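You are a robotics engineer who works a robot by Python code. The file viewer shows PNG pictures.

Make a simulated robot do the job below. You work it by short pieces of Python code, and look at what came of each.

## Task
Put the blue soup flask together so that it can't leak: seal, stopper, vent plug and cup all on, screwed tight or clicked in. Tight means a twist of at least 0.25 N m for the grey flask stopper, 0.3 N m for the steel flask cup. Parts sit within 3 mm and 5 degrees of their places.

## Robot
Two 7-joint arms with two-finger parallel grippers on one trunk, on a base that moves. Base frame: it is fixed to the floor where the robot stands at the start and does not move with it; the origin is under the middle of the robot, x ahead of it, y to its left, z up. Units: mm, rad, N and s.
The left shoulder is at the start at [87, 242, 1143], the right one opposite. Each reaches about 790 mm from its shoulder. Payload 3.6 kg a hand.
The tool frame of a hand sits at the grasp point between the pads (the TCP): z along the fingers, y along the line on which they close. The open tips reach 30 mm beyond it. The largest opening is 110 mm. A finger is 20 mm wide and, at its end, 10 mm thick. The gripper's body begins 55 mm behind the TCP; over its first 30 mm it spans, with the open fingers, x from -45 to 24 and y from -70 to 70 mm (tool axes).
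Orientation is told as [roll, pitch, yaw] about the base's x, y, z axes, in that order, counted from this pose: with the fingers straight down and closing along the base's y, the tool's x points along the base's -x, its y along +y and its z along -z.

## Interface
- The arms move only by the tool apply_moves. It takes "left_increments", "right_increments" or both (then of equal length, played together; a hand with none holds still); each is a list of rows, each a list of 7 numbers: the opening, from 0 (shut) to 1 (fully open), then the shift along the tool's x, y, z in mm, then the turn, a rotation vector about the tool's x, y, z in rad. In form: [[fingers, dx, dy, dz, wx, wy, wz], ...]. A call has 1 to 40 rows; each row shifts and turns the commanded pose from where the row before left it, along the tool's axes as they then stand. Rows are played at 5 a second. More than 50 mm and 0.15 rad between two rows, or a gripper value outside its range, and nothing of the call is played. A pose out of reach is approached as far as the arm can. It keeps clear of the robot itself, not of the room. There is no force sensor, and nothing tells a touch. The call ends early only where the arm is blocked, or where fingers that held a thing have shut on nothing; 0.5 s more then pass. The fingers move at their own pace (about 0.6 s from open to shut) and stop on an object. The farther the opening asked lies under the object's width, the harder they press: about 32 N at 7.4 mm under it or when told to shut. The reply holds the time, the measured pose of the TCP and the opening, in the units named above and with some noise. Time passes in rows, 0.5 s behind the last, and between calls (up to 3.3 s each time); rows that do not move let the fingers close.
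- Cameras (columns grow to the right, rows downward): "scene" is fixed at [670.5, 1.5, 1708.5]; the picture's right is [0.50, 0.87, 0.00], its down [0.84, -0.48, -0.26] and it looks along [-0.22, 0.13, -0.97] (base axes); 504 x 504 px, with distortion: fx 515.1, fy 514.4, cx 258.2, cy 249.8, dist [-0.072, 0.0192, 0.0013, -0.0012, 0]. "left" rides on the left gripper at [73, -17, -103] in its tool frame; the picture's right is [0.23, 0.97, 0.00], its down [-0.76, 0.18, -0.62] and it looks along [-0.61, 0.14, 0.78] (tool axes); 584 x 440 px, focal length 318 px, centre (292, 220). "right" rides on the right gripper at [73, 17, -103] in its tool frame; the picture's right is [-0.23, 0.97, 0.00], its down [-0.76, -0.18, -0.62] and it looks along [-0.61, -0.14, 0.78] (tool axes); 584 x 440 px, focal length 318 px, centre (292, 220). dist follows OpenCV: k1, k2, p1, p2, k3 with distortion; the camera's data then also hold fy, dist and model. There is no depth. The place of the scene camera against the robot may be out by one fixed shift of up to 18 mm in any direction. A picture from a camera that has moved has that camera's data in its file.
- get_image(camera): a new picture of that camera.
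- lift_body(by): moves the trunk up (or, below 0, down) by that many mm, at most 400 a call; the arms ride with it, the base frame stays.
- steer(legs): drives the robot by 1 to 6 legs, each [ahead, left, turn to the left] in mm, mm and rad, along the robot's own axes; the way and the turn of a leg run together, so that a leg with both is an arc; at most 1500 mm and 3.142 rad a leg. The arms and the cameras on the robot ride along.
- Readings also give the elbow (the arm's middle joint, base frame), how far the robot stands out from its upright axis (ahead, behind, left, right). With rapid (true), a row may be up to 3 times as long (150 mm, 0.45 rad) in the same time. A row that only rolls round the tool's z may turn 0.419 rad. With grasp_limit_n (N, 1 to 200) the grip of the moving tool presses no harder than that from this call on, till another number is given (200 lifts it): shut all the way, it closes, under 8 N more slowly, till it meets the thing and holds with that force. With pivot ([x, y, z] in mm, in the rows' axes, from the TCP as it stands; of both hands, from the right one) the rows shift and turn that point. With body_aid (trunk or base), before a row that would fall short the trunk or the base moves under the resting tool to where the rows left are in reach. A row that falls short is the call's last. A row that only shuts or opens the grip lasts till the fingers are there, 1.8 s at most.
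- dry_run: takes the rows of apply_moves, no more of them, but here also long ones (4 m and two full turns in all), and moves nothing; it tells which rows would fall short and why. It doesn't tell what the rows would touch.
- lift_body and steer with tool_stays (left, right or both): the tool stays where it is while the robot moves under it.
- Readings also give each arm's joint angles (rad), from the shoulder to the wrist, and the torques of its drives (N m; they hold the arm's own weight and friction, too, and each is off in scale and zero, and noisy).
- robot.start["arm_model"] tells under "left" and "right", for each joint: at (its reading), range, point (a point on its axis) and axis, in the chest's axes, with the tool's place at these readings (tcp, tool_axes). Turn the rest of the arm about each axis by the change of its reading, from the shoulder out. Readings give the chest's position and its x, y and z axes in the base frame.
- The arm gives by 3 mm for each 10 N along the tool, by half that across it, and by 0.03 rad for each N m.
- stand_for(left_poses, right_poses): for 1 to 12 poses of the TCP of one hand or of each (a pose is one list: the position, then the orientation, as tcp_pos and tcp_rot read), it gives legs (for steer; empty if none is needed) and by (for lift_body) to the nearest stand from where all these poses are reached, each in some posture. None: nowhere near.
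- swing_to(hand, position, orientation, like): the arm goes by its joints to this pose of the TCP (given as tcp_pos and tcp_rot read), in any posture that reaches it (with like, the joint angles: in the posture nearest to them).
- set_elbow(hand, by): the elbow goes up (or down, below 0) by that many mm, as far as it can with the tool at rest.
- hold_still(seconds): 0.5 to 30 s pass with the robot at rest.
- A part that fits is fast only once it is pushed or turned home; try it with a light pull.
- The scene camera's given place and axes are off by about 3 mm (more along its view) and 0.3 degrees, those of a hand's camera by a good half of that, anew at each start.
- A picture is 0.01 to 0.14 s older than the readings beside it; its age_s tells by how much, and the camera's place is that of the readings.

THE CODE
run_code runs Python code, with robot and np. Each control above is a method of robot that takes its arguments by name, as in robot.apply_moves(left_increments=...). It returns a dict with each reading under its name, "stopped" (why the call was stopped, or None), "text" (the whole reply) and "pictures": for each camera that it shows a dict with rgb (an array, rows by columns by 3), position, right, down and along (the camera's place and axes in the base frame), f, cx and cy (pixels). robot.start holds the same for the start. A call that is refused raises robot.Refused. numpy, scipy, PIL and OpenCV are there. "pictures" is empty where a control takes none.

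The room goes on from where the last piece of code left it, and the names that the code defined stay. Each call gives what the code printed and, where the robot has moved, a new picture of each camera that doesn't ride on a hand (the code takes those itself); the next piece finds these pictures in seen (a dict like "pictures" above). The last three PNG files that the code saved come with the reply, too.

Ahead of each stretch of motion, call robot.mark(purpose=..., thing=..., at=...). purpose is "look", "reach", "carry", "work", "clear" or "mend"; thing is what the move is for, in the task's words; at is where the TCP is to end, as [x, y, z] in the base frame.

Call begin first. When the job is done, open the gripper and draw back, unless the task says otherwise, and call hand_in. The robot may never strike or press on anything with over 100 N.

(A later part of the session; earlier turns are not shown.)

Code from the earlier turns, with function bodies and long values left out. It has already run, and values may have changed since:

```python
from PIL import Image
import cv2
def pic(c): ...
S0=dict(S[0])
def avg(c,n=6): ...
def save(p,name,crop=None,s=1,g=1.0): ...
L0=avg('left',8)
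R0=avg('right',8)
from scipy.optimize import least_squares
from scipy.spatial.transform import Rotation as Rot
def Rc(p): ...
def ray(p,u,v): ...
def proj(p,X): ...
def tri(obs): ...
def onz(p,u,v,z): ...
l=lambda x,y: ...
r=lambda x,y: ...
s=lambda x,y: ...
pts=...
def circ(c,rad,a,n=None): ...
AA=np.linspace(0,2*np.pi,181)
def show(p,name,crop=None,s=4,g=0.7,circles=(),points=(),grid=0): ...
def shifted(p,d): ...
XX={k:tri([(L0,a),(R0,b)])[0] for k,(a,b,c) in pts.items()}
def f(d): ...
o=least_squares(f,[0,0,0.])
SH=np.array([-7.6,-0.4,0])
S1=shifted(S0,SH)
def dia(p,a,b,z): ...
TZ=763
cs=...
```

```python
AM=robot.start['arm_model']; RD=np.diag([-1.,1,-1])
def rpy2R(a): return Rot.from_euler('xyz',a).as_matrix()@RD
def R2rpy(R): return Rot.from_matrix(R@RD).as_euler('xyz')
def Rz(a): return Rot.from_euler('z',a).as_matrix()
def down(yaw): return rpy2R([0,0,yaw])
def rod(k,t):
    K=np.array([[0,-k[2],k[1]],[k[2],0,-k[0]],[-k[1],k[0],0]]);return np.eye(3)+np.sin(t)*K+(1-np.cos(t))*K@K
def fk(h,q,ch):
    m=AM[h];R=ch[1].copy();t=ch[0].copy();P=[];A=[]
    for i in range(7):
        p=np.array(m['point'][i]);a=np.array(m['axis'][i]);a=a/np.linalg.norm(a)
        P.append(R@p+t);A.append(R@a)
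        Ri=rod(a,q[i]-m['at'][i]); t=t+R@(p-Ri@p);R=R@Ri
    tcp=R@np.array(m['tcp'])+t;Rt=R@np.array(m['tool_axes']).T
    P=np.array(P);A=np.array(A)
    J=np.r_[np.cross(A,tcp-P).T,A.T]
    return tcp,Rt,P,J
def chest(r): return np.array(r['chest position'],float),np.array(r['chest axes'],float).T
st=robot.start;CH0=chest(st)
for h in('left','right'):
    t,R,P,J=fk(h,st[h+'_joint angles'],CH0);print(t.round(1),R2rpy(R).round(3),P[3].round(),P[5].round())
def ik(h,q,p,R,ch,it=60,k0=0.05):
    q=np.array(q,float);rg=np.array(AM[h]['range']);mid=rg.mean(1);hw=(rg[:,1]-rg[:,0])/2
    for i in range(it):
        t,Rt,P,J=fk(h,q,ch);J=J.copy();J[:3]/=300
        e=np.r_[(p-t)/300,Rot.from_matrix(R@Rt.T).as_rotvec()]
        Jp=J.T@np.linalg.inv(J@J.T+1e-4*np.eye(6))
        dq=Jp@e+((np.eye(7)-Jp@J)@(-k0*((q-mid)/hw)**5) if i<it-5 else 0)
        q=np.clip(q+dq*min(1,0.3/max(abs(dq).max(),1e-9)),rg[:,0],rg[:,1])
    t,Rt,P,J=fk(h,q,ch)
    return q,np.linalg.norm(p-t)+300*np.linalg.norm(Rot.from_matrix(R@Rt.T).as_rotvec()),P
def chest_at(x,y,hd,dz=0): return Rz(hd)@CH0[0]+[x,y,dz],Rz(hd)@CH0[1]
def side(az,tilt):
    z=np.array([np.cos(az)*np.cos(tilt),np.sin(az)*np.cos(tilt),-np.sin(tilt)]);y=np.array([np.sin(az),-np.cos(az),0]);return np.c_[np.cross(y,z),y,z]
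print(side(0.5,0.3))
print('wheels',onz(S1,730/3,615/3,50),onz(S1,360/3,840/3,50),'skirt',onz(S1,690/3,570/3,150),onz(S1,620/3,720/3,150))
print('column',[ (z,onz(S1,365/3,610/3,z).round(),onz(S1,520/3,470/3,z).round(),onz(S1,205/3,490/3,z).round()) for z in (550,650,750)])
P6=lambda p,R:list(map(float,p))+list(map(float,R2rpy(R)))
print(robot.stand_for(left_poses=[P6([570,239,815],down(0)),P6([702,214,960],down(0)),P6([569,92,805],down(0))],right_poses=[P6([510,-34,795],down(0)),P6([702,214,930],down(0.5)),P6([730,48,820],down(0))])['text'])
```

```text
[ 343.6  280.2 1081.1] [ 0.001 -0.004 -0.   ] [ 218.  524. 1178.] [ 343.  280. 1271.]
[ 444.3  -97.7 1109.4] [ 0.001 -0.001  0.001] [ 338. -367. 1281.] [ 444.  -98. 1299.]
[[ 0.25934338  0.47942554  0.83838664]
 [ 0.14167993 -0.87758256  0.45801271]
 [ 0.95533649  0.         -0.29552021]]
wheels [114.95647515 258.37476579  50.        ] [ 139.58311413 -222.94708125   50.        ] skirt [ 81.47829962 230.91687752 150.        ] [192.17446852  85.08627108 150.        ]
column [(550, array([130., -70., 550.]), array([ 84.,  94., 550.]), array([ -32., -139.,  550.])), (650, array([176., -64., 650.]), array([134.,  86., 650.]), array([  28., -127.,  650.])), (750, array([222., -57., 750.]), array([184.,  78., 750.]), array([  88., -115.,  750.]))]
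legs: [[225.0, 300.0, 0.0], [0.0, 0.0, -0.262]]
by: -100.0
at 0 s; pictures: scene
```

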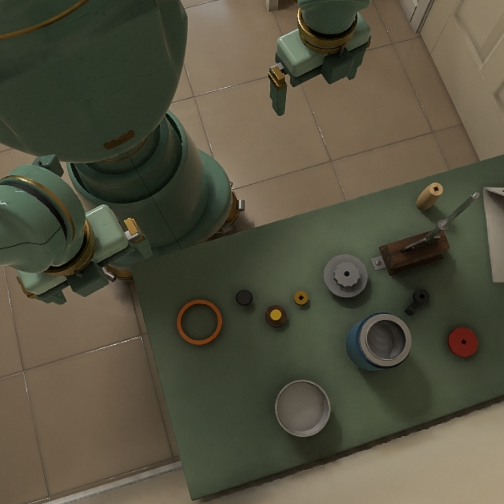

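```python
np.set_printoptions(suppress=True,linewidth=170)
def slerp(Ra,Rb,t): return Ra@Rot.from_rotvec(Rot.from_matrix(Ra.T@Rb).as_rotvec()*t).as_matrix()
def segd(a,b,c=np.array([590,400,1030.])):
    ts=np.linspace(0,1,20)[:,None];X=a+(b-a)*ts;C=np.tile(c,(20,1));C[:,2]=np.minimum(X[:,2],c[2]);return np.linalg.norm(X-C,axis=1).min()
def sim(h,q,ch,wps,verbose=True):
    p0,R0_,_,_=fk(h,q,ch);R0_=Rot.from_matrix(R0_).as_matrix()
    for name,p,R in wps:
        p=np.array(p,float);em=0;jump=0;dm=1e9
        for t in np.linspace(0,1,11)[1:]:
            qn,e,P=ik(h,q,p0+(p-p0)*t,slerp(R0_,R,t),ch,it=15);jump=max(jump,abs(qn-q).max());q=qn;em=max(em,e);dm=min(dm,segd(P[3],P[5]))
        if verbose: print(f'{h[0]} {name:8s} err {em:5.1f} jump {jump:.2f} q',q.round(2),'elb',P[3].round(),'tang %.0f'%dm)
        p0,R0_=p,R
    return q
for stand in [(170,150,0.0),(190,220,-0.1),(215,290,-0.22)]:
    ch=chest_at(*stand);print(stand)
    sim('right',st['right_joint angles'],ch,[('ring',(510,-34,795),down(0)),('flask',(702,214,920),down(0.5)),('pre',(600,160,930),side(0.5,0.9)@Rz(np.pi)),('holdcamdown',(690,207,840),side(0.5,0.35)@Rz(np.pi))])
    sim('right',st['right_joint angles'],ch,[('ring',(510,-34,795),down(-1.5)),('flask',(702,214,920),down(0.5-np.pi)),('pre',(600,160,930),side(0.5,0.9)),('hold',(690,207,840),side(0.5,0.35)),('pre',(620,130,900),side(0.5,0.9)),('cup',(730,48,820),down(-2.6))])
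    sim('left',st['left_joint angles'],ch,[('stop',(570,239,815),down(0)),('flask',(702,214,930),down(0)),('tw',(702,214,930),down(-2.4)),('tw',(702,214,930),down(-4.8)),('plug',(569,92,805),down(-3))])
```

```text
(170, 150, 0.0)
r ring     err   0.0 jump 0.10 q [ 1.66  0.79 -2.09  2.28 -2.43  1.41 -1.94] elb [ 491. -297. 1105.] tang 408
r flask    err   0.0 jump 0.20 q [ 1.89 -0.11 -1.9   1.11 -1.76  1.58 -2.95] elb [ 563.  -32. 1172.] tang 231
r pre      err   0.0 jump 0.17 q [ 2.06  0.24 -2.07  2.24 -2.72  1.29 -1.7 ] elb [ 556. -143. 1219.] tang 232
r holdcamdown err 240.5 jump 0.32 q [ 2.1  -0.4  -2.57  1.85 -2.86  1.38 -0.47] elb [ 530.   44. 1214.] tang 247
r ring     err   0.0 jump 0.23 q [ 1.54  0.83 -1.95  2.28 -2.49  1.52 -0.53] elb [ 479. -305. 1082.] tang 408
r flask    err   0.0 jump 0.20 q [ 1.79 -0.08 -1.74  1.11 -1.99  1.72  0.15] elb [ 565.  -39. 1147.] tang 231
r pre      err   0.0 jump 0.17 q [ 1.95  0.29 -1.98  2.24 -2.76  1.39  1.31] elb [ 560. -156. 1190.] tang 232
r hold     err 239.6 jump 0.31 q [ 2.1  -0.4  -2.57  1.85 -2.86  1.38  2.66] elb [ 530.   44. 1213.] tang 247
r pre      err 217.4 jump 0.21 q [ 2.11  0.25 -2.27  2.21 -2.79  1.09  1.61] elb [ 552. -148. 1231.] tang 256
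r cup      err   0.0 jump 0.16 q [ 1.76  0.29 -2.02  1.31 -1.82  1.34  0.08] elb [ 563. -156. 1129.] tang 335
l stop     err   0.0 jump 0.17 q [ 1.46  0.52 -1.7   2.    1.74 -1.72  2.05] elb [ 528.  521. 1055.] tang 44
l flask    err   0.0 jump 0.07 q [ 1.72  0.34 -1.58  1.5   2.13 -1.87  1.76] elb [ 561.  467. 1129.] tang 37
l tw       err   0.0 jump 0.24 q [ 1.57  0.32 -1.37  1.5   2.09 -2.1  -0.54] elb [ 557.  463. 1089.] tang 67
l tw       err   0.0 jump 0.24 q [ 1.45  0.29 -1.2   1.5   2.08 -2.29 -2.86] elb [ 552.  454. 1059.] tang 43
l plug     err   0.0 jump 0.21 q [ 1.41  0.05 -1.67  1.62  1.77 -1.78 -0.85] elb [ 550.  378. 1033.] tang 35
(190, 220, -0.1)
r ring     err   0.0 jump 0.11 q [ 1.67  0.93 -2.1   2.29 -2.43  1.38 -2.17] elb [ 432. -284. 1109.] tang 394
r flask    err   0.0 jump 0.16 q [ 1.92 -0.01 -1.91  1.3  -1.77  1.54 -2.94] elb [ 563.  -29. 1182.] tang 231
r pre      err   0.0 jump 0.16 q [ 2.02  0.4  -2.06  2.35 -2.78  1.27 -1.82] elb [ 532. -155. 1205.] tang 232
r holdcamdown err 307.7 jump 0.34 q [ 2.16 -0.4  -2.57  2.01 -2.86  1.47 -0.34] elb [ 532.   79. 1230.] tang 235
r ring     err   0.0 jump 0.21 q [ 1.53  0.97 -1.94  2.29 -2.48  1.49 -0.75] elb [ 419. -289. 1087.] tang 394
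r flask    err   0.0 jump 0.16 q [ 1.79  0.02 -1.72  1.3  -2.03  1.72  0.15] elb [ 565.  -38. 1147.] tang 231
r pre      err   0.0 jump 0.14 q [ 1.88  0.45 -1.94  2.35 -2.81  1.38  1.16] elb [ 531. -170. 1168.] tang 232
r hold     err 305.5 jump 0.33 q [ 2.16 -0.4  -2.57  2.01 -2.86  1.47  2.79] elb [ 533.   79. 1229.] tang 235
r pre      err 283.9 jump 0.34 q [ 2.03  0.45 -2.21  2.3  -2.85  1.1   1.39] elb [ 525. -172. 1202.] tang 245
r cup      err   0.0 jump 0.15 q [ 1.75  0.35 -2.01  1.37 -1.86  1.35 -0.02] elb [ 545. -141. 1128.] tang 335
l stop     err   0.0 jump 0.16 q [ 1.5   0.42 -1.76  2.02  1.74 -1.7   2.27] elb [ 594.  522. 1060.] tang 9
l flask    err   0.0 jump 0.06 q [ 1.75  0.31 -1.62  1.56  2.14 -1.83  1.93] elb [ 612.  489. 1137.] tang 16
l tw       err   0.0 jump 0.23 q [ 1.58  0.3  -1.4   1.56  2.1  -2.08 -0.36] elb [ 608.  486. 1092.] tang 83
l tw       err   0.0 jump 0.24 q [ 1.48  0.28 -1.27  1.56  2.1  -2.24 -2.68] elb [ 603.  481. 1066.] tang 63
l plug     err   0.0 jump 0.20 q [ 1.42 -0.05 -1.7   1.54  1.78 -1.76 -0.73] elb [ 586.  378. 1037.] tang 17
(215, 290, -0.22)
r ring     err   0.0 jump 0.11 q [ 1.69  1.02 -2.11  2.24 -2.37  1.35 -2.42] elb [ 371. -252. 1115.] tang 383
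r flask    err   0.0 jump 0.14 q [ 1.94  0.05 -1.92  1.44 -1.77  1.5  -2.98] elb [ 552.  -20. 1190.] tang 231
r pre      err   0.0 jump 0.15 q [ 1.97  0.56 -2.04  2.42 -2.78  1.19 -2.  ] elb [ 484. -165. 1187.] tang 232
r holdcamdown err 389.3 jump 0.54 q [ 2.21 -0.4  -2.57  2.14 -2.86  1.57 -0.21] elb [ 534.  110. 1242.] tang 222
r ring     err   0.0 jump 0.19 q [ 1.53  1.06 -1.92  2.24 -2.43  1.46 -1.  ] elb [ 357. -254. 1093.] tang 383
r flask    err   0.0 jump 0.14 q [ 1.78  0.09 -1.71  1.44 -2.06  1.73  0.1 ] elb [ 553.  -32. 1146.] tang 231
r pre      err   0.0 jump 0.13 q [ 1.79  0.62 -1.86  2.42 -2.8   1.33  0.95] elb [ 476. -179. 1141.] tang 232
r hold     err 384.9 jump 0.58 q [ 2.21 -0.4  -2.57  2.14 -2.86  1.57  2.91] elb [ 534.  110. 1242.] tang 223
r pre      err 363.3 jump 0.54 q [ 1.88  0.66 -2.07  2.34 -2.81  1.08  1.05] elb [ 465. -189. 1159.] tang 233
r cup      err   0.0 jump 0.14 q [ 1.73  0.37 -1.97  1.37 -1.9   1.38 -0.16] elb [ 520. -117. 1122.] tang 335
l stop     err   0.0 jump 0.16 q [ 1.54  0.31 -1.82  2.01  1.74 -1.66  2.48] elb [ 657.  508. 1068.] tang 33
l flask    err   0.0 jump 0.05 q [ 1.78  0.29 -1.67  1.62  2.14 -1.78  2.1 ] elb [ 666.  500. 1147.] tang 42
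l tw       err   0.0 jump 0.23 q [ 1.59  0.29 -1.43  1.62  2.11 -2.06 -0.17] elb [ 662.  500. 1095.] tang 112
l tw       err   0.0 jump 0.24 q [ 1.51  0.27 -1.32  1.62  2.11 -2.2  -2.51] elb [ 658.  496. 1072.] tang 99
l plug     err   0.0 jump 0.19 q [ 1.43 -0.14 -1.7   1.44  1.79 -1.74 -0.63] elb [ 617.  374. 1039.] tang 38
at 0 s; pictures: none, as the robot has not moved
```

```python
# tang place
def f(x):
    out=[]
    for p,uv in [(L0,(100+1089/5,160+530/5)),(L0,(100+1091/5,160+570/5)),(S1,(1427/3,585/3)),(S1,(1328/3,673/3))]:
        d=ray(p,*uv);n=np.array([-d[1],d[0]]);n/=np.linalg.norm(n);out.append(n@(x-p['position'][:2]))
    return out
o=least_squares(f,[590,400.]);print(o.x,o.fun);d=ray(S1,1427/3,585/3);print('tang top',S1['position']+d*(o.x[1]-S1['position'][1])/d[1])
rng=np.random.default_rng(0)
def allik(h,p,R,ch,n=40):
    rg=np.array(AM[h]['range']);out=[]
    for i in range(n):
        q,e,P=ik(h,rg[:,0]+(rg[:,1]-rg[:,0])*rng.random(7),np.array(p,float),R,ch,it=50,k0=0.0)
        if e<1 and not any(abs(q-o[0]).max()<0.3 for o in out): out.append((q,P))
    return sorted(out,key=lambda o:(o[0][5]>0,o[0][0]))
for stand in [(160,170,0.05),(190,260,-0.1)]:
    ch=chest_at(*stand);print(stand)
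    for n,p,R in [('hold',(690,216,835),side(-0.1,0.35)),('cup',(725,48,800),side(-0.2,0.5))]:
        for q,P in allik('left',p,R,ch): print(n,q.round(2),P[3].round(),round(segd(P[3],P[5])))
r=robot.dry_run(left_increments=[[1,0,0,50,0,0.5,0]]);print(r)
```

```text
[594.20807816 376.95566873] [-0.2026567   0.20254756  0.11607092 -0.1158173 ]
tang top [ 594.3260651   376.95566873 1071.08687549]
(160, 170, 0.05)
hold [ 0.05 -0.4  -0.32  1.84 -0.32 -0.69 -2.9 ] [231. 285. 857.] 183
hold [ 0.47  0.19 -0.92  1.84 -0.26 -1.21 -1.82] [336. 457. 848.] 164
hold [ 0.93  0.37 -1.46  1.84  0.02 -1.54 -1.22] [436. 512. 922.] 119
hold [ 0.05 -0.4  -0.32  1.84  2.47  0.69 -0.12] [231. 285. 857.] 183
hold [ 0.17 -0.15 -0.52  1.84  2.3   0.87  0.24] [258. 355. 835.] 183
hold [ 0.8   0.35 -1.31  1.84  2.24  1.46  0.93] [411. 505. 899.] 131
hold [ 1.23  0.36 -1.8   1.84  2.35  1.67  1.25] [487. 510. 983.] 92
cup [ 0.93 -0.17 -1.36  1.18  0.02 -1.27 -1.47] [447. 345. 922.] 154
cup [ 1.36 -0.21 -1.97  1.18  0.49 -1.34 -0.94] [ 510.  338. 1015.] 101
cup [ 1.64 -0.4  -2.41  1.18  0.77 -1.22 -0.59] [ 516.  289. 1087.] 145
cup [ 0.52 -0.4  -0.73  1.18  2.14  0.96  0.54] [352. 281. 884.] 250
cup [ 0.81 -0.2  -1.19  1.18  2.36  1.21  0.85] [423. 335. 905.] 178
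cup [ 1.1  -0.15 -1.6   1.18  2.61  1.33  1.14] [478. 351. 955.] 123
(190, 260, -0.1)
hold [ 0.12 -0.2  -0.64  1.83 -0.66 -1.01 -2.13] [294. 414. 838.] 178
hold [ 0.33  0.03 -0.88  1.83 -0.47 -1.32 -1.79] [360. 471. 835.] 155
hold [ 0.82  0.25 -1.42  1.83  0.02 -1.81 -1.13] [491. 522. 895.] 90
hold [ 1.07  0.26 -1.69  1.83  0.29 -1.97 -0.82] [542. 519. 944.] 61
hold [ 1.66 -0.03 -2.33  1.83  0.9  -2.06 -0.08] [ 604.  431. 1091.] 24
hold [-0.02 -0.4  -0.47  1.83  1.99  0.76  0.32] [256. 361. 860.] 183
hold [ 0.63  0.2  -1.21  1.83  1.98  1.65  0.77] [445. 513. 864.] 115
hold [ 0.96  0.26 -1.57  1.83  2.08  1.91  0.96] [521. 522. 922.] 73
cup [ 0.98 -0.27 -1.44  1.06  0.1  -1.44 -1.25] [499. 360. 938.] 100
cup [ 1.35 -0.33 -2.    1.06  0.62 -1.48 -0.82] [ 545.  341. 1017.] 74
cup [ 0.79 -0.32 -1.16  1.06  2.19  1.34  0.91] [459. 351. 911.] 140
cup [ 1.05 -0.26 -1.56  1.06  2.5   1.47  1.14] [512. 360. 952.] 87
{'stopped': None, 'text': 'left hand would fall short: row 1 (row 1: joint 5 at its end (1 is at the shoulder); short by 12.0 mm and 0.122 rad; another posture of the arm reaches the last pose; with body_aid the robot looks for a place from which the rows are in reach)', 'left hand would fall short': 'row 1 (row 1: joint 5 at its end (1 is at the shoulder); short by 12.0 mm and 0.122 rad; another posture of the arm reaches the last pose; with body_aid the robot looks for a place from which the rows are in reach)', 'pictures': {}}
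at 0 s; pictures: scene
```

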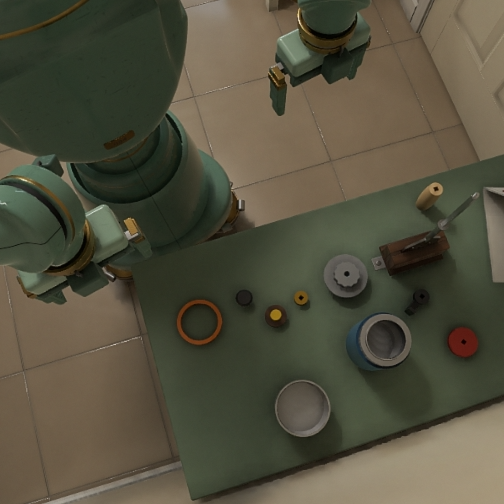

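```python
TANG=np.array([594,378,1071.])
def segd(a,b,c=TANG):
    ts=np.linspace(0,1,20)[:,None];X=a+(b-a)*ts;C=np.tile(c,(20,1));C[:,2]=np.minimum(X[:,2],c[2]);return np.linalg.norm(X-C,axis=1).min()
for stand in [(160,170,0.05),(160,160,-0.05)]:
    ch=chest_at(*stand);print(stand)
    sols=allik('left',(430,370,890),side(-0.6,0.1),ch)
    for q,P in sols: print('ready',q.round(2),P[3].round())
    sim('right',st['right_joint angles'],ch,[('ring',(510,-34,795),down(0)),('flask',(702,214,920),down(0.3)),('stop',(570,239,815),down(0.3)),('flask',(702,214,920),down(0.3)),('tw',(702,214,920),down(-2.2)),('tw',(702,214,920),down(-4.7)),('plug',(569,92,805),down(-2.5)),('plug',(569,92,805),down(-1.2)),('hand',(620,60,1000),down(-1.8)),('cup',(702,214,995),down(0.3))])
    q0=[q for q,P in sols if q[5]<0][0]
    sim('left',q0,ch,[('ready',(430,370,890),side(-0.6,0.1)),('w',(540,235,865),side(-0.25,0.25)),('pre',(620,210,840),side(0.05,0.3)),('hold',(690,213,835),side(0.05,0.3)),('pre',(610,200,850),side(0.0,0.3)),('precup',(620,70,840),side(-0.2,0.4)),('cup',(722,50,808),side(-0.2,0.4)),('up',(660,60,920),side(-0.3,0.1)),('up',(640,60,940),side(-0.3,-0.1)@Rz(-1.57)),('up',(620,60,950),side(-0.3,-0.4)@Rz(-3.14))])
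```

```text
(160, 170, 0.05)
ready [-0.87  0.69 -0.02  2.51  2.86 -0.17  0.66] [ 30. 604. 998.]
ready [-0.87  0.77 -0.05  2.51 -2.86 -0.16  0.11] [  42.  621. 1005.]
ready [-0.77  1.11 -0.28  2.51 -1.73 -0.5  -0.79] [ 117.  685. 1034.]
ready [-0.67 -0.3   0.42  2.51  1.96 -1.35  2.05] [ 28. 325. 924.]
ready [-0.2   1.37 -0.97  2.51 -1.45 -0.88 -0.8 ] [ 203.  715. 1057.]
ready [ 1.28  1.29 -2.57  2.51 -1.22 -1.31 -0.69] [ 300.  714. 1073.]
ready [ 2.97  1.77  2.15  2.51 -1.45 -0.89 -0.8 ] [ 204.  716. 1057.]
ready [-0.86  0.79 -0.06  2.51  0.37  0.17  3.  ] [  46.  627. 1007.]
ready [-0.62 -0.4   0.49  2.51 -2.03  1.51 -1.91] [ 48. 297. 920.]
ready [-0.14  1.38 -1.03  2.51  1.23  0.9   1.87] [ 206.  716. 1058.]
ready [ 0.48  1.4  -1.69  2.51  1.22  1.04  1.82] [ 239.  719. 1064.]
ready [ 1.28  1.29 -2.57  2.51  1.19  1.31  1.72] [ 300.  714. 1073.]
r ring     err   0.0 jump 0.11 q [ 1.65  0.94 -2.08  2.3  -2.45  1.41 -2.02] elb [ 471. -295. 1105.] tang 349
r flask    err   0.0 jump 0.18 q [ 1.89  0.04 -1.89  1.22 -1.81  1.58 -2.73] elb [ 569.  -35. 1173.] tang 200
r stop     err   0.0 jump 0.06 q [ 1.73  0.   -1.98  1.61 -2.01  1.37 -2.16] elb [ 569.  -26. 1121.] tang 141
r flask    err   0.0 jump 0.06 q [ 1.9   0.03 -1.91  1.22 -1.78  1.56 -2.73] elb [ 568.  -34. 1176.] tang 142
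r tw       err   0.0 jump 0.25 q [ 1.82  0.05 -1.78  1.21 -1.95  1.68 -0.26] elb [ 571.  -40. 1155.] tang 200
r tw       err   0.0 jump 0.25 q [ 1.78  0.06 -1.72  1.22 -2.03  1.74  2.22] elb [ 571.  -42. 1144.] tang 200
r plug     err   0.0 jump 0.17 q [ 1.76  0.45 -2.07  1.98 -2.16  1.31  0.62] elb [ 556. -165. 1127.] tang 202
r plug     err   0.0 jump 0.13 q [ 1.76  0.45 -2.08  1.98 -2.15  1.31 -0.67] elb [ 556. -164. 1129.] tang 287
r hand     err   0.0 jump 0.05 q [ 2.06  0.62 -1.78  1.95 -1.89  1.75 -0.54] elb [ 526. -212. 1217.] tang 290
r cup      err   0.0 jump 0.25 q [ 2.03  0.04 -1.86  1.21 -1.73  1.7  -2.81] elb [ 561.  -36. 1219.] tang 227
l ready    err   0.0 jump 0.21 q [-0.86  0.47  0.08  2.51  2.08 -0.37  1.51] elb [  1. 546. 978.] tang 335
l w        err   6.1 jump 0.41 q [ 0.05  0.41 -0.95  2.31  2.01  1.09  0.63] elb [205. 515. 846.] tang 252
l pre      err   0.0 jump 0.04 q [ 0.23  0.1  -0.94  1.95  1.81  1.35  0.65] elb [266. 424. 830.] tang 231
l hold     err   0.0 jump 0.02 q [ 0.45  0.1  -0.94  1.76  1.97  1.32  0.74] elb [333. 429. 845.] tang 174
l pre      err   0.0 jump 0.03 q [ 0.31  0.16 -1.04  2.    1.83  1.45  0.64] elb [286. 442. 834.] tang 180
l precup   err   0.0 jump 0.04 q [ 0.48 -0.09 -1.17  1.7   2.01  1.43  0.61] elb [337. 364. 850.] tang 236
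l cup      err   0.0 jump 0.06 q [ 0.72 -0.21 -1.13  1.22  2.2   1.14  0.88] elb [403. 334. 890.] tang 187
l up       err   0.0 jump 0.06 q [ 0.68 -0.04 -1.23  1.72  2.    1.27  0.79] elb [392. 384. 873.] tang 187
l up       err   0.0 jump 0.17 q [ 0.47 -0.08 -1.12  1.73  1.72  0.99  2.5 ] elb [336. 368. 849.] tang 194
l up       err 400.8 jump 0.22 q [ 1.16 -0.05 -1.91  1.61  1.48  1.93  3.  ] elb [488. 386. 960.] tang 106
(160, 160, -0.05)
ready [-1.07  0.71  0.09  2.5  -2.79 -0.32  0.12] [  54.  612. 1041.]
ready [-1.03  0.48  0.17  2.5   2.66 -0.37  0.96] [  20.  559. 1020.]
ready [-0.95  0.16  0.3   2.5   2.18 -0.69  1.58] [ -5. 468. 987.]
ready [-0.72  1.42 -0.56  2.5  -1.52 -1.06 -0.65] [ 241.  704. 1085.]
ready [-0.68 -0.4   0.61  2.5   2.12 -1.47  2.04] [ 45. 301. 933.]
ready [ 2.97  1.66  2.    2.5  -1.45 -1.16 -0.64] [ 266.  705. 1087.]
ready [-1.03  0.5   0.17  2.5  -0.63  0.36 -2.4 ] [  21.  562. 1021.]
ready [-0.93  0.11  0.32  2.5  -1.38  0.75 -1.9 ] [ -5. 453. 982.]
ready [-0.68 -0.4   0.62  2.5  -1.87  1.47 -1.94] [ 46. 301. 933.]
ready [-0.52  1.46 -0.79  2.5   1.05  1.11  1.89] [ 254.  705. 1086.]
ready [ 0.81  1.47 -2.17  2.5   1.05  1.28  1.8 ] [ 293.  704. 1088.]
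ready [ 1.18  1.43 -2.57  2.5   1.04  1.36  1.76] [ 312.  701. 1088.]
ready [2.43 1.72 2.57 2.5  1.05 1.06 1.92] [ 242.  704. 1085.]
r ring     err   0.0 jump 0.09 q [ 1.68  0.75 -2.08  2.21 -2.37  1.38 -2.02] elb [ 468. -293. 1108.] tang 383
r flask    err   0.0 jump 0.22 q [ 1.86 -0.18 -1.89  0.98 -1.77  1.62 -2.86] elb [ 540.  -20. 1165.] tang 200
r stop     err   0.0 jump 0.07 q [ 1.7  -0.15 -1.96  1.46 -1.99  1.4  -2.27] elb [ 541.  -28. 1113.] tang 141
r flask    err   0.0 jump 0.07 q [ 1.86 -0.18 -1.89  0.98 -1.78  1.62 -2.86] elb [ 540.  -20. 1164.] tang 142
r tw       err   0.0 jump 0.25 q [ 1.8  -0.16 -1.77  0.98 -1.95  1.71 -0.39] elb [ 542.  -24. 1148.] tang 200
r tw       err   0.0 jump 0.25 q [ 1.77 -0.15 -1.72  0.98 -2.01  1.75  2.1 ] elb [ 542.  -25. 1142.] tang 200
r plug     err   0.0 jump 0.17 q [ 1.75  0.29 -2.05  1.86 -2.09  1.32  0.55] elb [ 537. -164. 1126.] tang 202
r plug     err   0.0 jump 0.13 q [ 1.76  0.28 -2.06  1.86 -2.08  1.3  -0.74] elb [ 538. -163. 1129.] tang 287
r hand     err   0.0 jump 0.05 q [ 2.06  0.44 -1.79  1.82 -1.85  1.71 -0.58] elb [ 512. -206. 1224.] tang 290
r cup      err   0.0 jump 0.27 q [ 2.01 -0.17 -1.86  0.98 -1.71  1.74 -2.94] elb [ 533.  -20. 1209.] tang 227
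l ready    err   0.0 jump 0.19 q [-1.08  1.03 -0.04  2.5  -1.95 -0.58 -0.54] elb [ 127.  671. 1066.] tang 335
l w        err  16.3 jump 0.58 q [-0.12  0.43 -0.8   2.38 -0.61 -1.03 -1.93] elb [196. 511. 857.] tang 252
l pre      err   0.0 jump 0.04 q [ 0.15  0.16 -0.84  2.05 -0.59 -1.35 -1.73] elb [267. 424. 830.] tang 231
l hold     err   0.0 jump 0.03 q [ 0.39  0.2  -0.86  1.87 -0.42 -1.36 -1.64] elb [340. 434. 842.] tang 172
l pre      err   0.0 jump 0.03 q [ 0.27  0.26 -1.    2.1  -0.45 -1.52 -1.6 ] elb [303. 451. 836.] tang 177
l precup   err   0.0 jump 0.03 q [ 0.48  0.02 -1.14  1.81 -0.27 -1.52 -1.65] elb [358. 371. 846.] tang 225
l cup      err   0.0 jump 0.05 q [ 0.78 -0.03 -1.21  1.38 -0.18 -1.3  -1.5 ] elb [439. 352. 890.] tang 153
l up       err   0.0 jump 0.06 q [ 0.77  0.12 -1.3   1.84 -0.32 -1.46 -1.48] elb [438. 397. 885.] tang 151
l up       err   0.0 jump 0.15 q [ 0.44  0.02 -1.07  1.84 -0.87 -1.06 -0.11] elb [350. 372. 843.] tang 159
l up       err   0.0 jump 0.22 q [ 0.38  0.01 -1.07  1.72 -1.47 -0.96  1.88] elb [331. 372. 838.] tang 228
at 0 s; pictures: none, as the robot has not moved
```

```python
STAND=(160,170,0.03)
ch=chest_at(*STAND)
for tl in (0.1,0.25):
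  for q,P in allik('left',(440,335,855),side(-0.5,tl),ch,60): print(tl,q.round(2),P[3].round())
LAST=dict(robot.start)
CMD={}
def pose(h,r=None):
    r=r or LAST;return np.array(r[h+'_tcp_pos'],float),rpy2R(r[h+'_tcp_rot'])
def upd(r):
    LAST.update({k:v for k,v in r.items()});return r
def rep(r=None,hs=('left','right')):
    r=r or LAST
    print('t',r.get('t'),'stopped',r.get('stopped'))
    for h in hs: print(' ',h,r[h+'_tcp_pos'],r[h+'_tcp_rot'],'w',r[h+'_width'],'elb',r[h+'_elbow'],'\n    q',r[h+'_joint angles'],'tau',r[h+'_joint torques'])
r=robot.get_image(camera='right');print(r['text'])
```

```text
0.1 [-0.75  0.53 -0.23  2.41 -2.86 -0.11 -0.12] [ 31. 559. 958.]
0.1 [-0.74 -0.4   0.26  2.41  1.84 -1.16  1.77] [ 27. 292. 946.]
0.1 [-0.73  0.61 -0.29  2.41 -2.17 -0.17 -0.75] [ 46. 581. 961.]
0.1 [-0.5   0.94 -0.63  2.41 -1.53 -0.6  -1.08] [125. 652. 974.]
0.1 [-0.12  1.11 -1.08  2.41 -1.33 -0.93 -1.01] [196. 681. 985.]
0.1 [ 0.32  1.16 -1.57  2.41 -1.2  -1.17 -0.93] [251. 689. 992.]
0.1 [ 0.89  1.07 -2.22  2.41 -1.01 -1.52 -0.79] [ 328.  680. 1002.]
0.1 [ 1.17  0.91 -2.57  2.41 -0.81 -1.83 -0.61] [ 390.  654. 1009.]
0.1 [ 2.6   2.23  2.56  2.41 -1.56 -0.55 -1.08] [115. 647. 973.]
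0.1 [-0.79  0.35 -0.13  2.41 -1.15  0.22 -2.04] [  9. 511. 953.]
0.1 [-0.76  0.5  -0.22  2.41 -0.09  0.11 -3.  ] [ 27. 552. 957.]
0.1 [-0.74 -0.4   0.26  2.41 -1.93  1.16 -2.  ] [ 27. 292. 946.]
0.1 [ 0.46  1.16 -1.73  2.41  1.29  1.24  1.55] [268. 689. 994.]
0.1 [ 1.17  0.91 -2.57  2.41  1.18  1.83  1.37] [ 390.  654. 1009.]
0.25 [-0.81  0.05  0.01  2.51  1.37 -0.61  2.05] [ -7. 423. 949.]
0.25 [-0.78  0.47 -0.18  2.51  0.44 -0.19  2.89] [ 22. 545. 958.]
0.25 [-0.77 -0.34  0.19  2.51  1.56 -1.08  1.98] [ 17. 308. 948.]
0.25 [-0.76  0.53 -0.21  2.51  0.07 -0.17 -3.  ] [ 30. 560. 960.]
0.25 [-0.55  0.93 -0.55  2.51 -1.05 -0.54 -1.56] [117. 651. 978.]
0.25 [ 0.04  1.17 -1.23  2.51 -1.01 -0.98 -1.22] [219. 691. 996.]
0.25 [ 1.22  0.95 -2.56  2.51 -0.69 -1.72 -0.74] [ 386.  664. 1022.]
0.25 [ 2.63  2.18  2.55  2.51 -1.05 -0.59 -1.52] [127. 657. 980.]
0.25 [-0.77  0.48 -0.19  2.51 -2.86  0.18 -0.27] [ 23. 548. 959.]
0.25 [-0.76 -0.4   0.23  2.51 -2.19  1.16 -1.79] [ 25. 291. 949.]
0.25 [-0.29  1.09 -0.86  2.51  1.68  0.79  1.38] [173. 679. 988.]
0.25 [ 0.43  1.19 -1.66  2.51  1.55  1.17  1.4 ] [ 262.  694. 1003.]
0.25 [ 1.12  1.03 -2.44  2.51  1.43  1.6   1.37] [ 361.  675. 1019.]
taken
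at 0 s; pictures: none, as the robot has not moved
```

```python
robot.mark(purpose='reach',thing='blue soup flask',at=[285,157,855])
r=upd(robot.swing_to(hand='left',position=[285,157,855],orientation=list(map(float,R2rpy(side(-0.53,0.1)))),like=[-0.5,0.94,-0.63,2.41,-1.53,-0.6,-1.08]))
print(r['text'])
print(pose('left')[1].round(2),side(-0.53,0.1).round(2))
if r['stopped'] is None and np.linalg.norm(pose('left')[0]-[285,157,855])<8:
    robot.mark(purpose='reach',thing='seal',at=[607,86,1109])
    r=upd(robot.steer(legs=[[162.5,168.5,0.03]]));print(r['text'])
    R1=avg('right');L1=avg('left');save(R1,'r.png',None,2,0.7);save(L1,'l.png',None,2,0.7)
```

```text
t: 5.1
left_tcp_pos: [284.5, 157.3, 855.2]
left_tcp_rot: [-0.024, 1.473, 2.589]
left_width: 110.0
left_joint angles: [-0.501, 0.939, -0.627, 2.403, -1.541, -0.602, -1.066]
left_joint torques: [-1.15, 4.59, 0.25, 5.64, -0.38, -0.36, 0.09]
left_elbow: [-20.4, 483.7, 974.8]
right_tcp_pos: [444.2, -97.5, 1108.9]
right_tcp_rot: [0.0, 0.001, 0.0]
right_width: 110.1
right_joint angles: [2.274, 0.501, -1.698, 1.813, -1.731, 1.936, -2.484]
right_joint torques: [12.64, -1.29, 6.76, -4.52, -0.04, 0.09, 0.18]
right_elbow: [336.8, -368.5, 1282.3]
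trunk travel left (down, up): [-259.0, 504.0]
robot x, y, heading: [-0.1, -1.5, -0.002]
stands out: [503.0, 270.0, 557.0, 428.0]
chest position: [67.4, -0.3, 1145.8]
chest axes: [[0.9825, 0.0, -0.1863], [0.0, 1.0, -0.0001], [0.1863, 0.0001, 0.9825]]
[[ 0.08 -0.5   0.86]
 [-0.05 -0.86 -0.5 ]
 [ 1.   -0.   -0.1 ]] [[ 0.09 -0.51  0.86]
 [-0.05 -0.86 -0.5 ]
 [ 1.    0.   -0.1 ]]
t: 7.5
left_tcp_pos: [440.6, 334.7, 856.0]
left_tcp_rot: [-0.009, 1.474, 2.63]
left_width: 110.0
left_joint angles: [-0.499, 0.939, -0.628, 2.402, -1.541, -0.6, -1.063]
left_joint torques: [-2.22, 4.51, 0.61, 5.79, -0.34, -0.47, -0.04]
left_elbow: [124.6, 651.7, 972.4]
right_tcp_pos: [606.4, 83.7, 1109.5]
right_tcp_rot: [-0.002, -0.002, 0.028]
right_width: 110.1
right_joint angles: [2.274, 0.501, -1.7, 1.812, -1.731, 1.936, -2.485]
right_joint torques: [11.69, -1.32, 6.71, -4.09, -0.07, 0.01, 0.24]
right_elbow: [505.6, -187.5, 1281.3]
trunk travel left (down, up): [-260.0, 503.0]
robot x, y, heading: [160.4, 171.0, 0.024]
stands out: [502.0, 287.0, 556.0, 428.0]
chest position: [227.0, 171.5, 1147.3]
chest axes: [[0.9823, 0.0266, -0.1853], [-0.027, 0.9996, 0.0006], [0.1853, 0.0044, 0.9827]]
at 8 s; pictures: scene, r.png, l.png
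```

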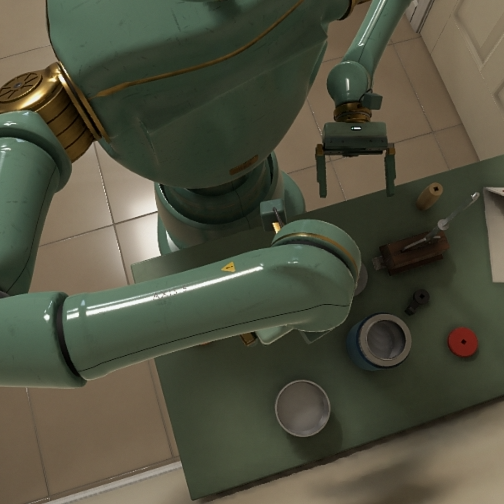

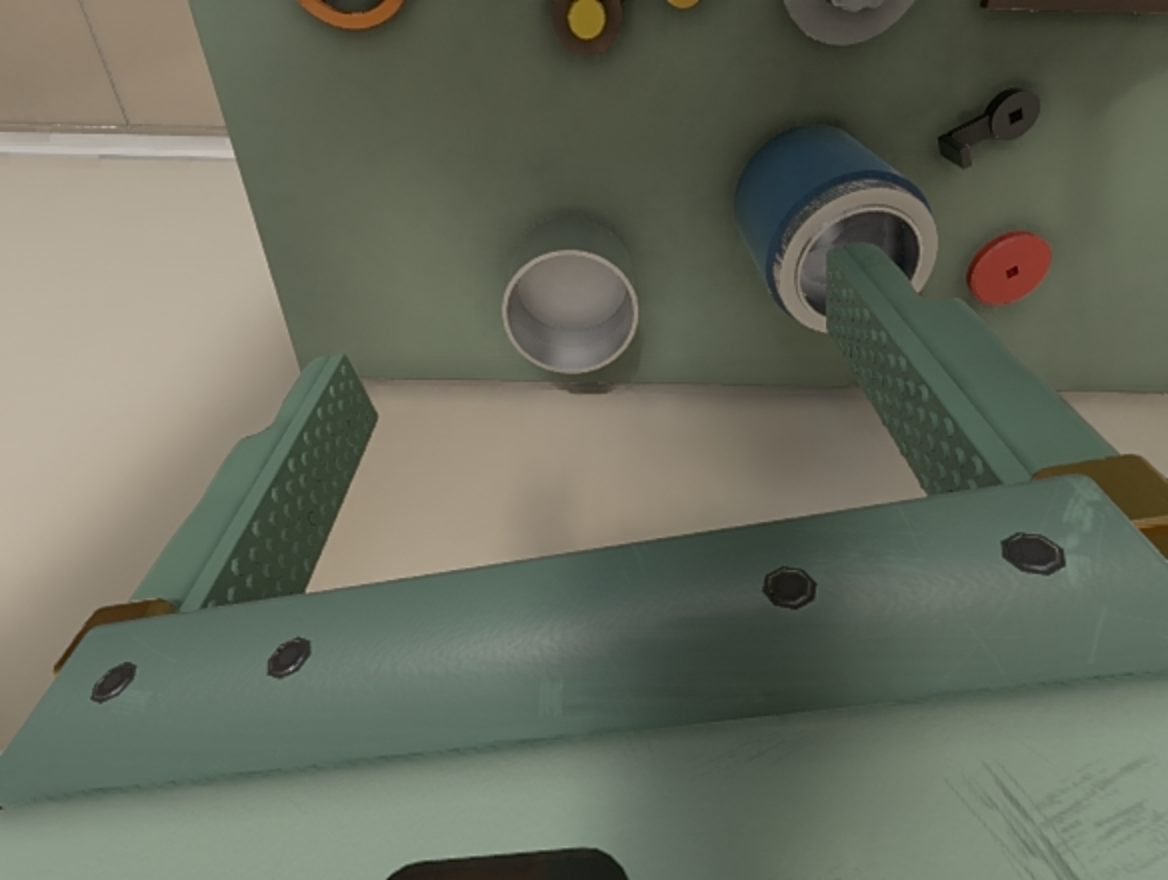

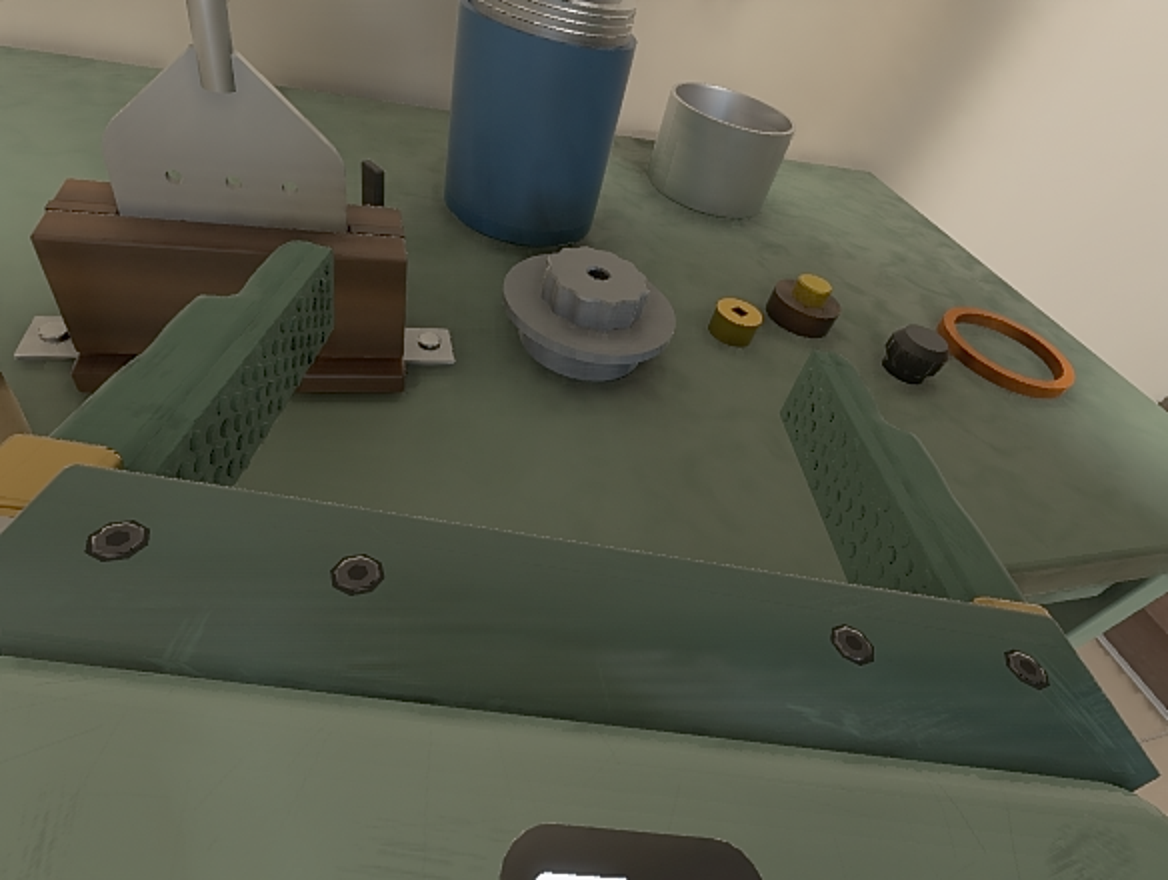

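```python
cs=[((570.5,239,801.2),23),((570.5,239,785),40.5),((570.5,239,763),29),((569,92,785.6),10.7),((569,92,775),20),((569,92,763),20),((509,-34,769),41.5),((509,-34,763),41.5)]
show(L1,'l.png',(240,110,550,210),5,circles=cs,grid=10)
cs=[((702,214.5,880),41.8),((702,214.5,880),32),((702,214.5,763),45),((702,214.5,868),45),((729.6,47.7,822),46),((729.6,47.7,763),46)]
show(L1,'l2.png',(210,0,410,130),7,circles=cs,grid=10)
show(R1,'r.png',(360,55,480,175),9,grid=10)
```

```text
at 8 s; pictures: l.png, l2.png, r.png
```

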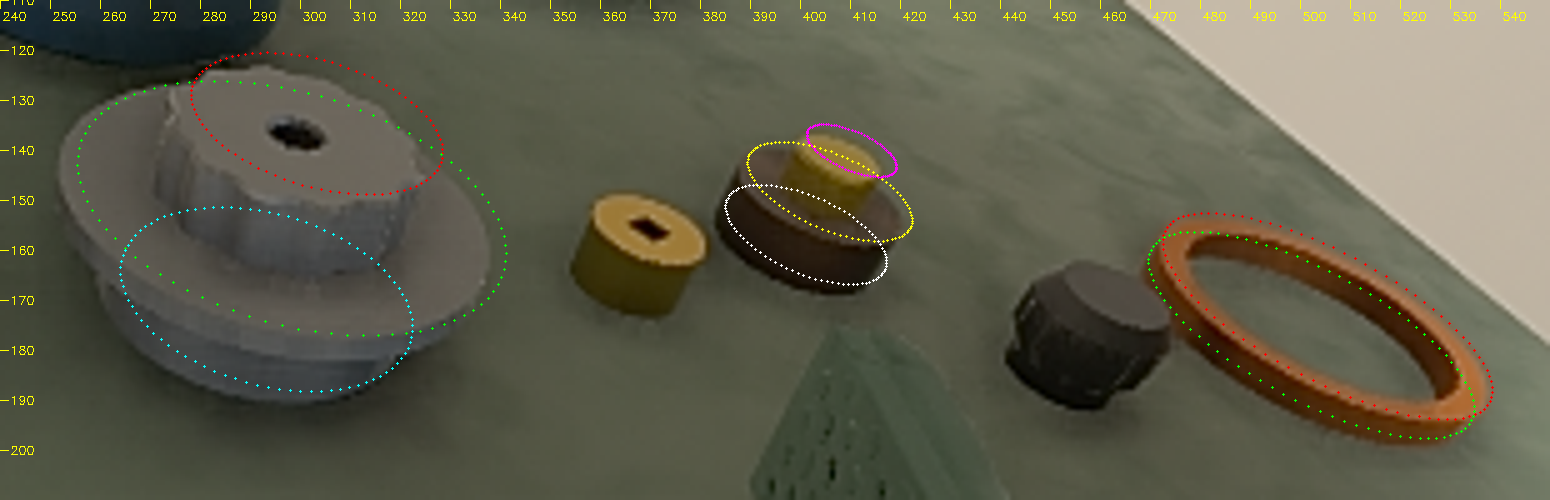

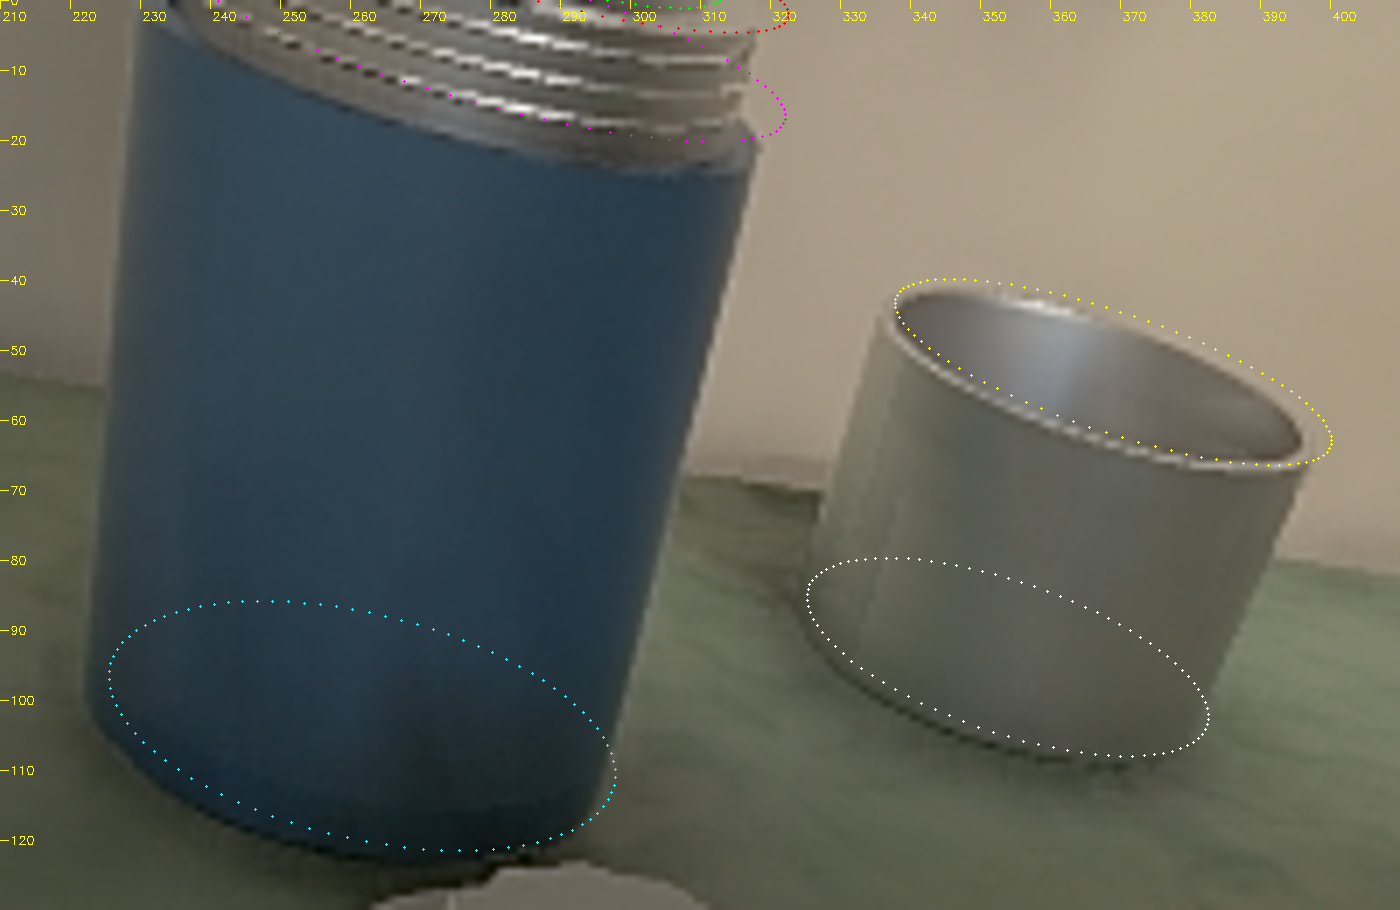

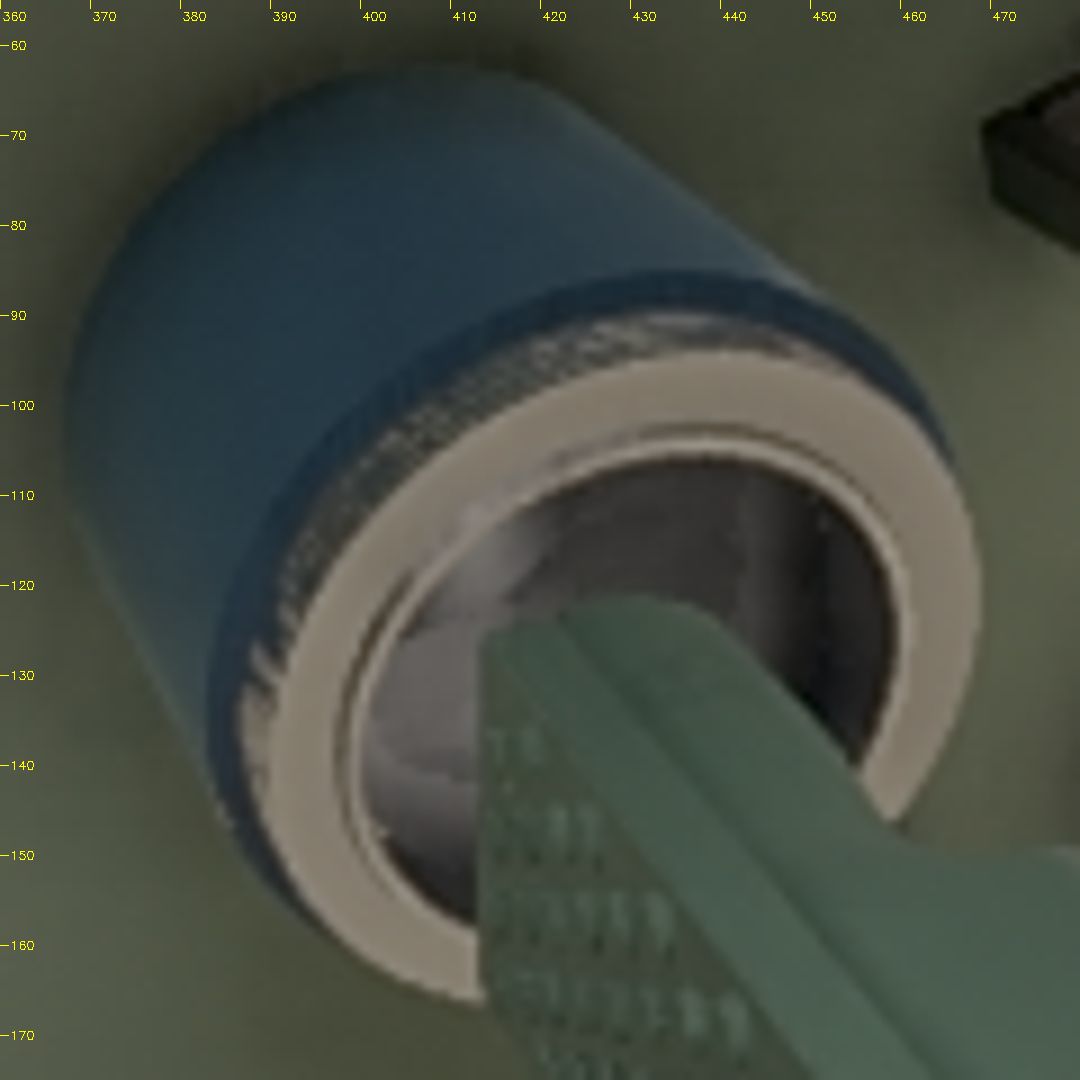

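```python
show(R1,'r.png',(130,160,210,230),12,grid=10)
show(R1,'r2.png',(390,105,470,185),12,grid=10)
a=Image.open('r.png');b=Image.open('r2.png')
show(L0,'l.png',(120,105,200,185),12,grid=10);show(L0,'l2.png',(370,160,450,230),12,grid=10)
c=Image.open('l.png');d=Image.open('l2.png')
W=Image.new('RGB',(1920,1920));W.paste(a,(0,0));W.paste(b,(960,0));W.paste(c,(0,960));W.paste(d,(960,960))
import os
for n in('r.png','r2.png','l.png','l2.png'): os.remove(n)
W.resize((1280,1280),Image.LANCZOS).save('w.png')
```

```text
at 8 s; pictures: w.png
```

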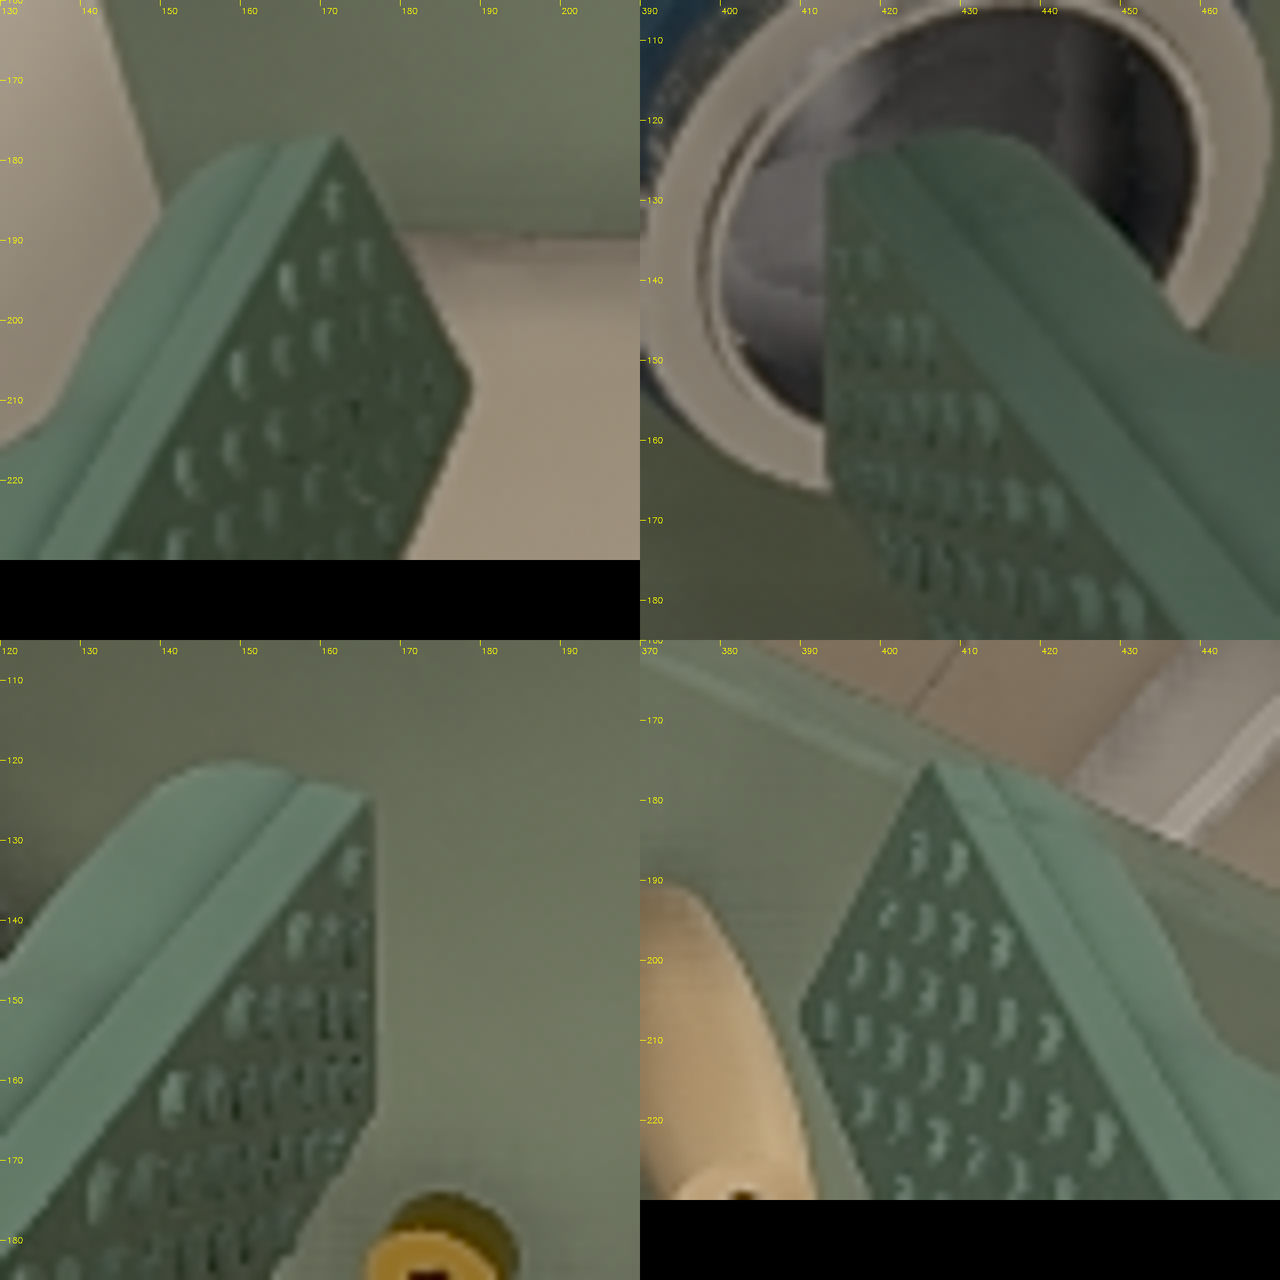

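```python
# nominal mounts
MNT={}
for h in('left','right'):
    ts=[];Rs=[]
    for i in range(12):
        r=robot.get_image(camera=h)
        p=r['pictures'][h];t,R=pose(h);ts.append(R.T@(p['position']-t));Rs.append(Rc(p)@R)
    print(r.keys(),np.mean(ts,0).round(2),np.std(ts,0).round(2),np.mean(Rs,0).round(4),np.std(Rs,0).max())
    t,R=pose(h,robot.start);p={'left':L0,'right':R0}[h];print(R.T@(p['position']-t),(Rc(p)@R).round(4))
```

```text
dict_keys(['stopped', 'text', 'taken', 'pictures']) [  72.03  -15.66 -103.43] [0. 0. 0.] [[ 0.2281  0.9737 -0.0011]
 [-0.7606  0.1774 -0.6245]
 [-0.6078  0.1433  0.781 ]] 2.220446049250313e-16
[  72.43701919  -16.64907729 -103.16111901] [[ 0.2247  0.9744  0.0023]
 [-0.7609  0.1769 -0.6242]
 [-0.6086  0.1385  0.7813]]
dict_keys(['stopped', 'text', 'taken', 'pictures']) [  72.03   17.52 -103.58] [0. 0. 0.] [[-0.2279  0.9737 -0.001 ]
 [-0.7618 -0.179  -0.6226]
 [-0.6064 -0.1412  0.7826]] 2.220446049250313e-16
[  72.20316393   16.8        -103.12784841] [[-0.2277  0.9737 -0.    ]
 [-0.7613 -0.1781 -0.6236]
 [-0.6072 -0.1419  0.7818]]
at 8 s; pictures: none, as the robot has not moved
```

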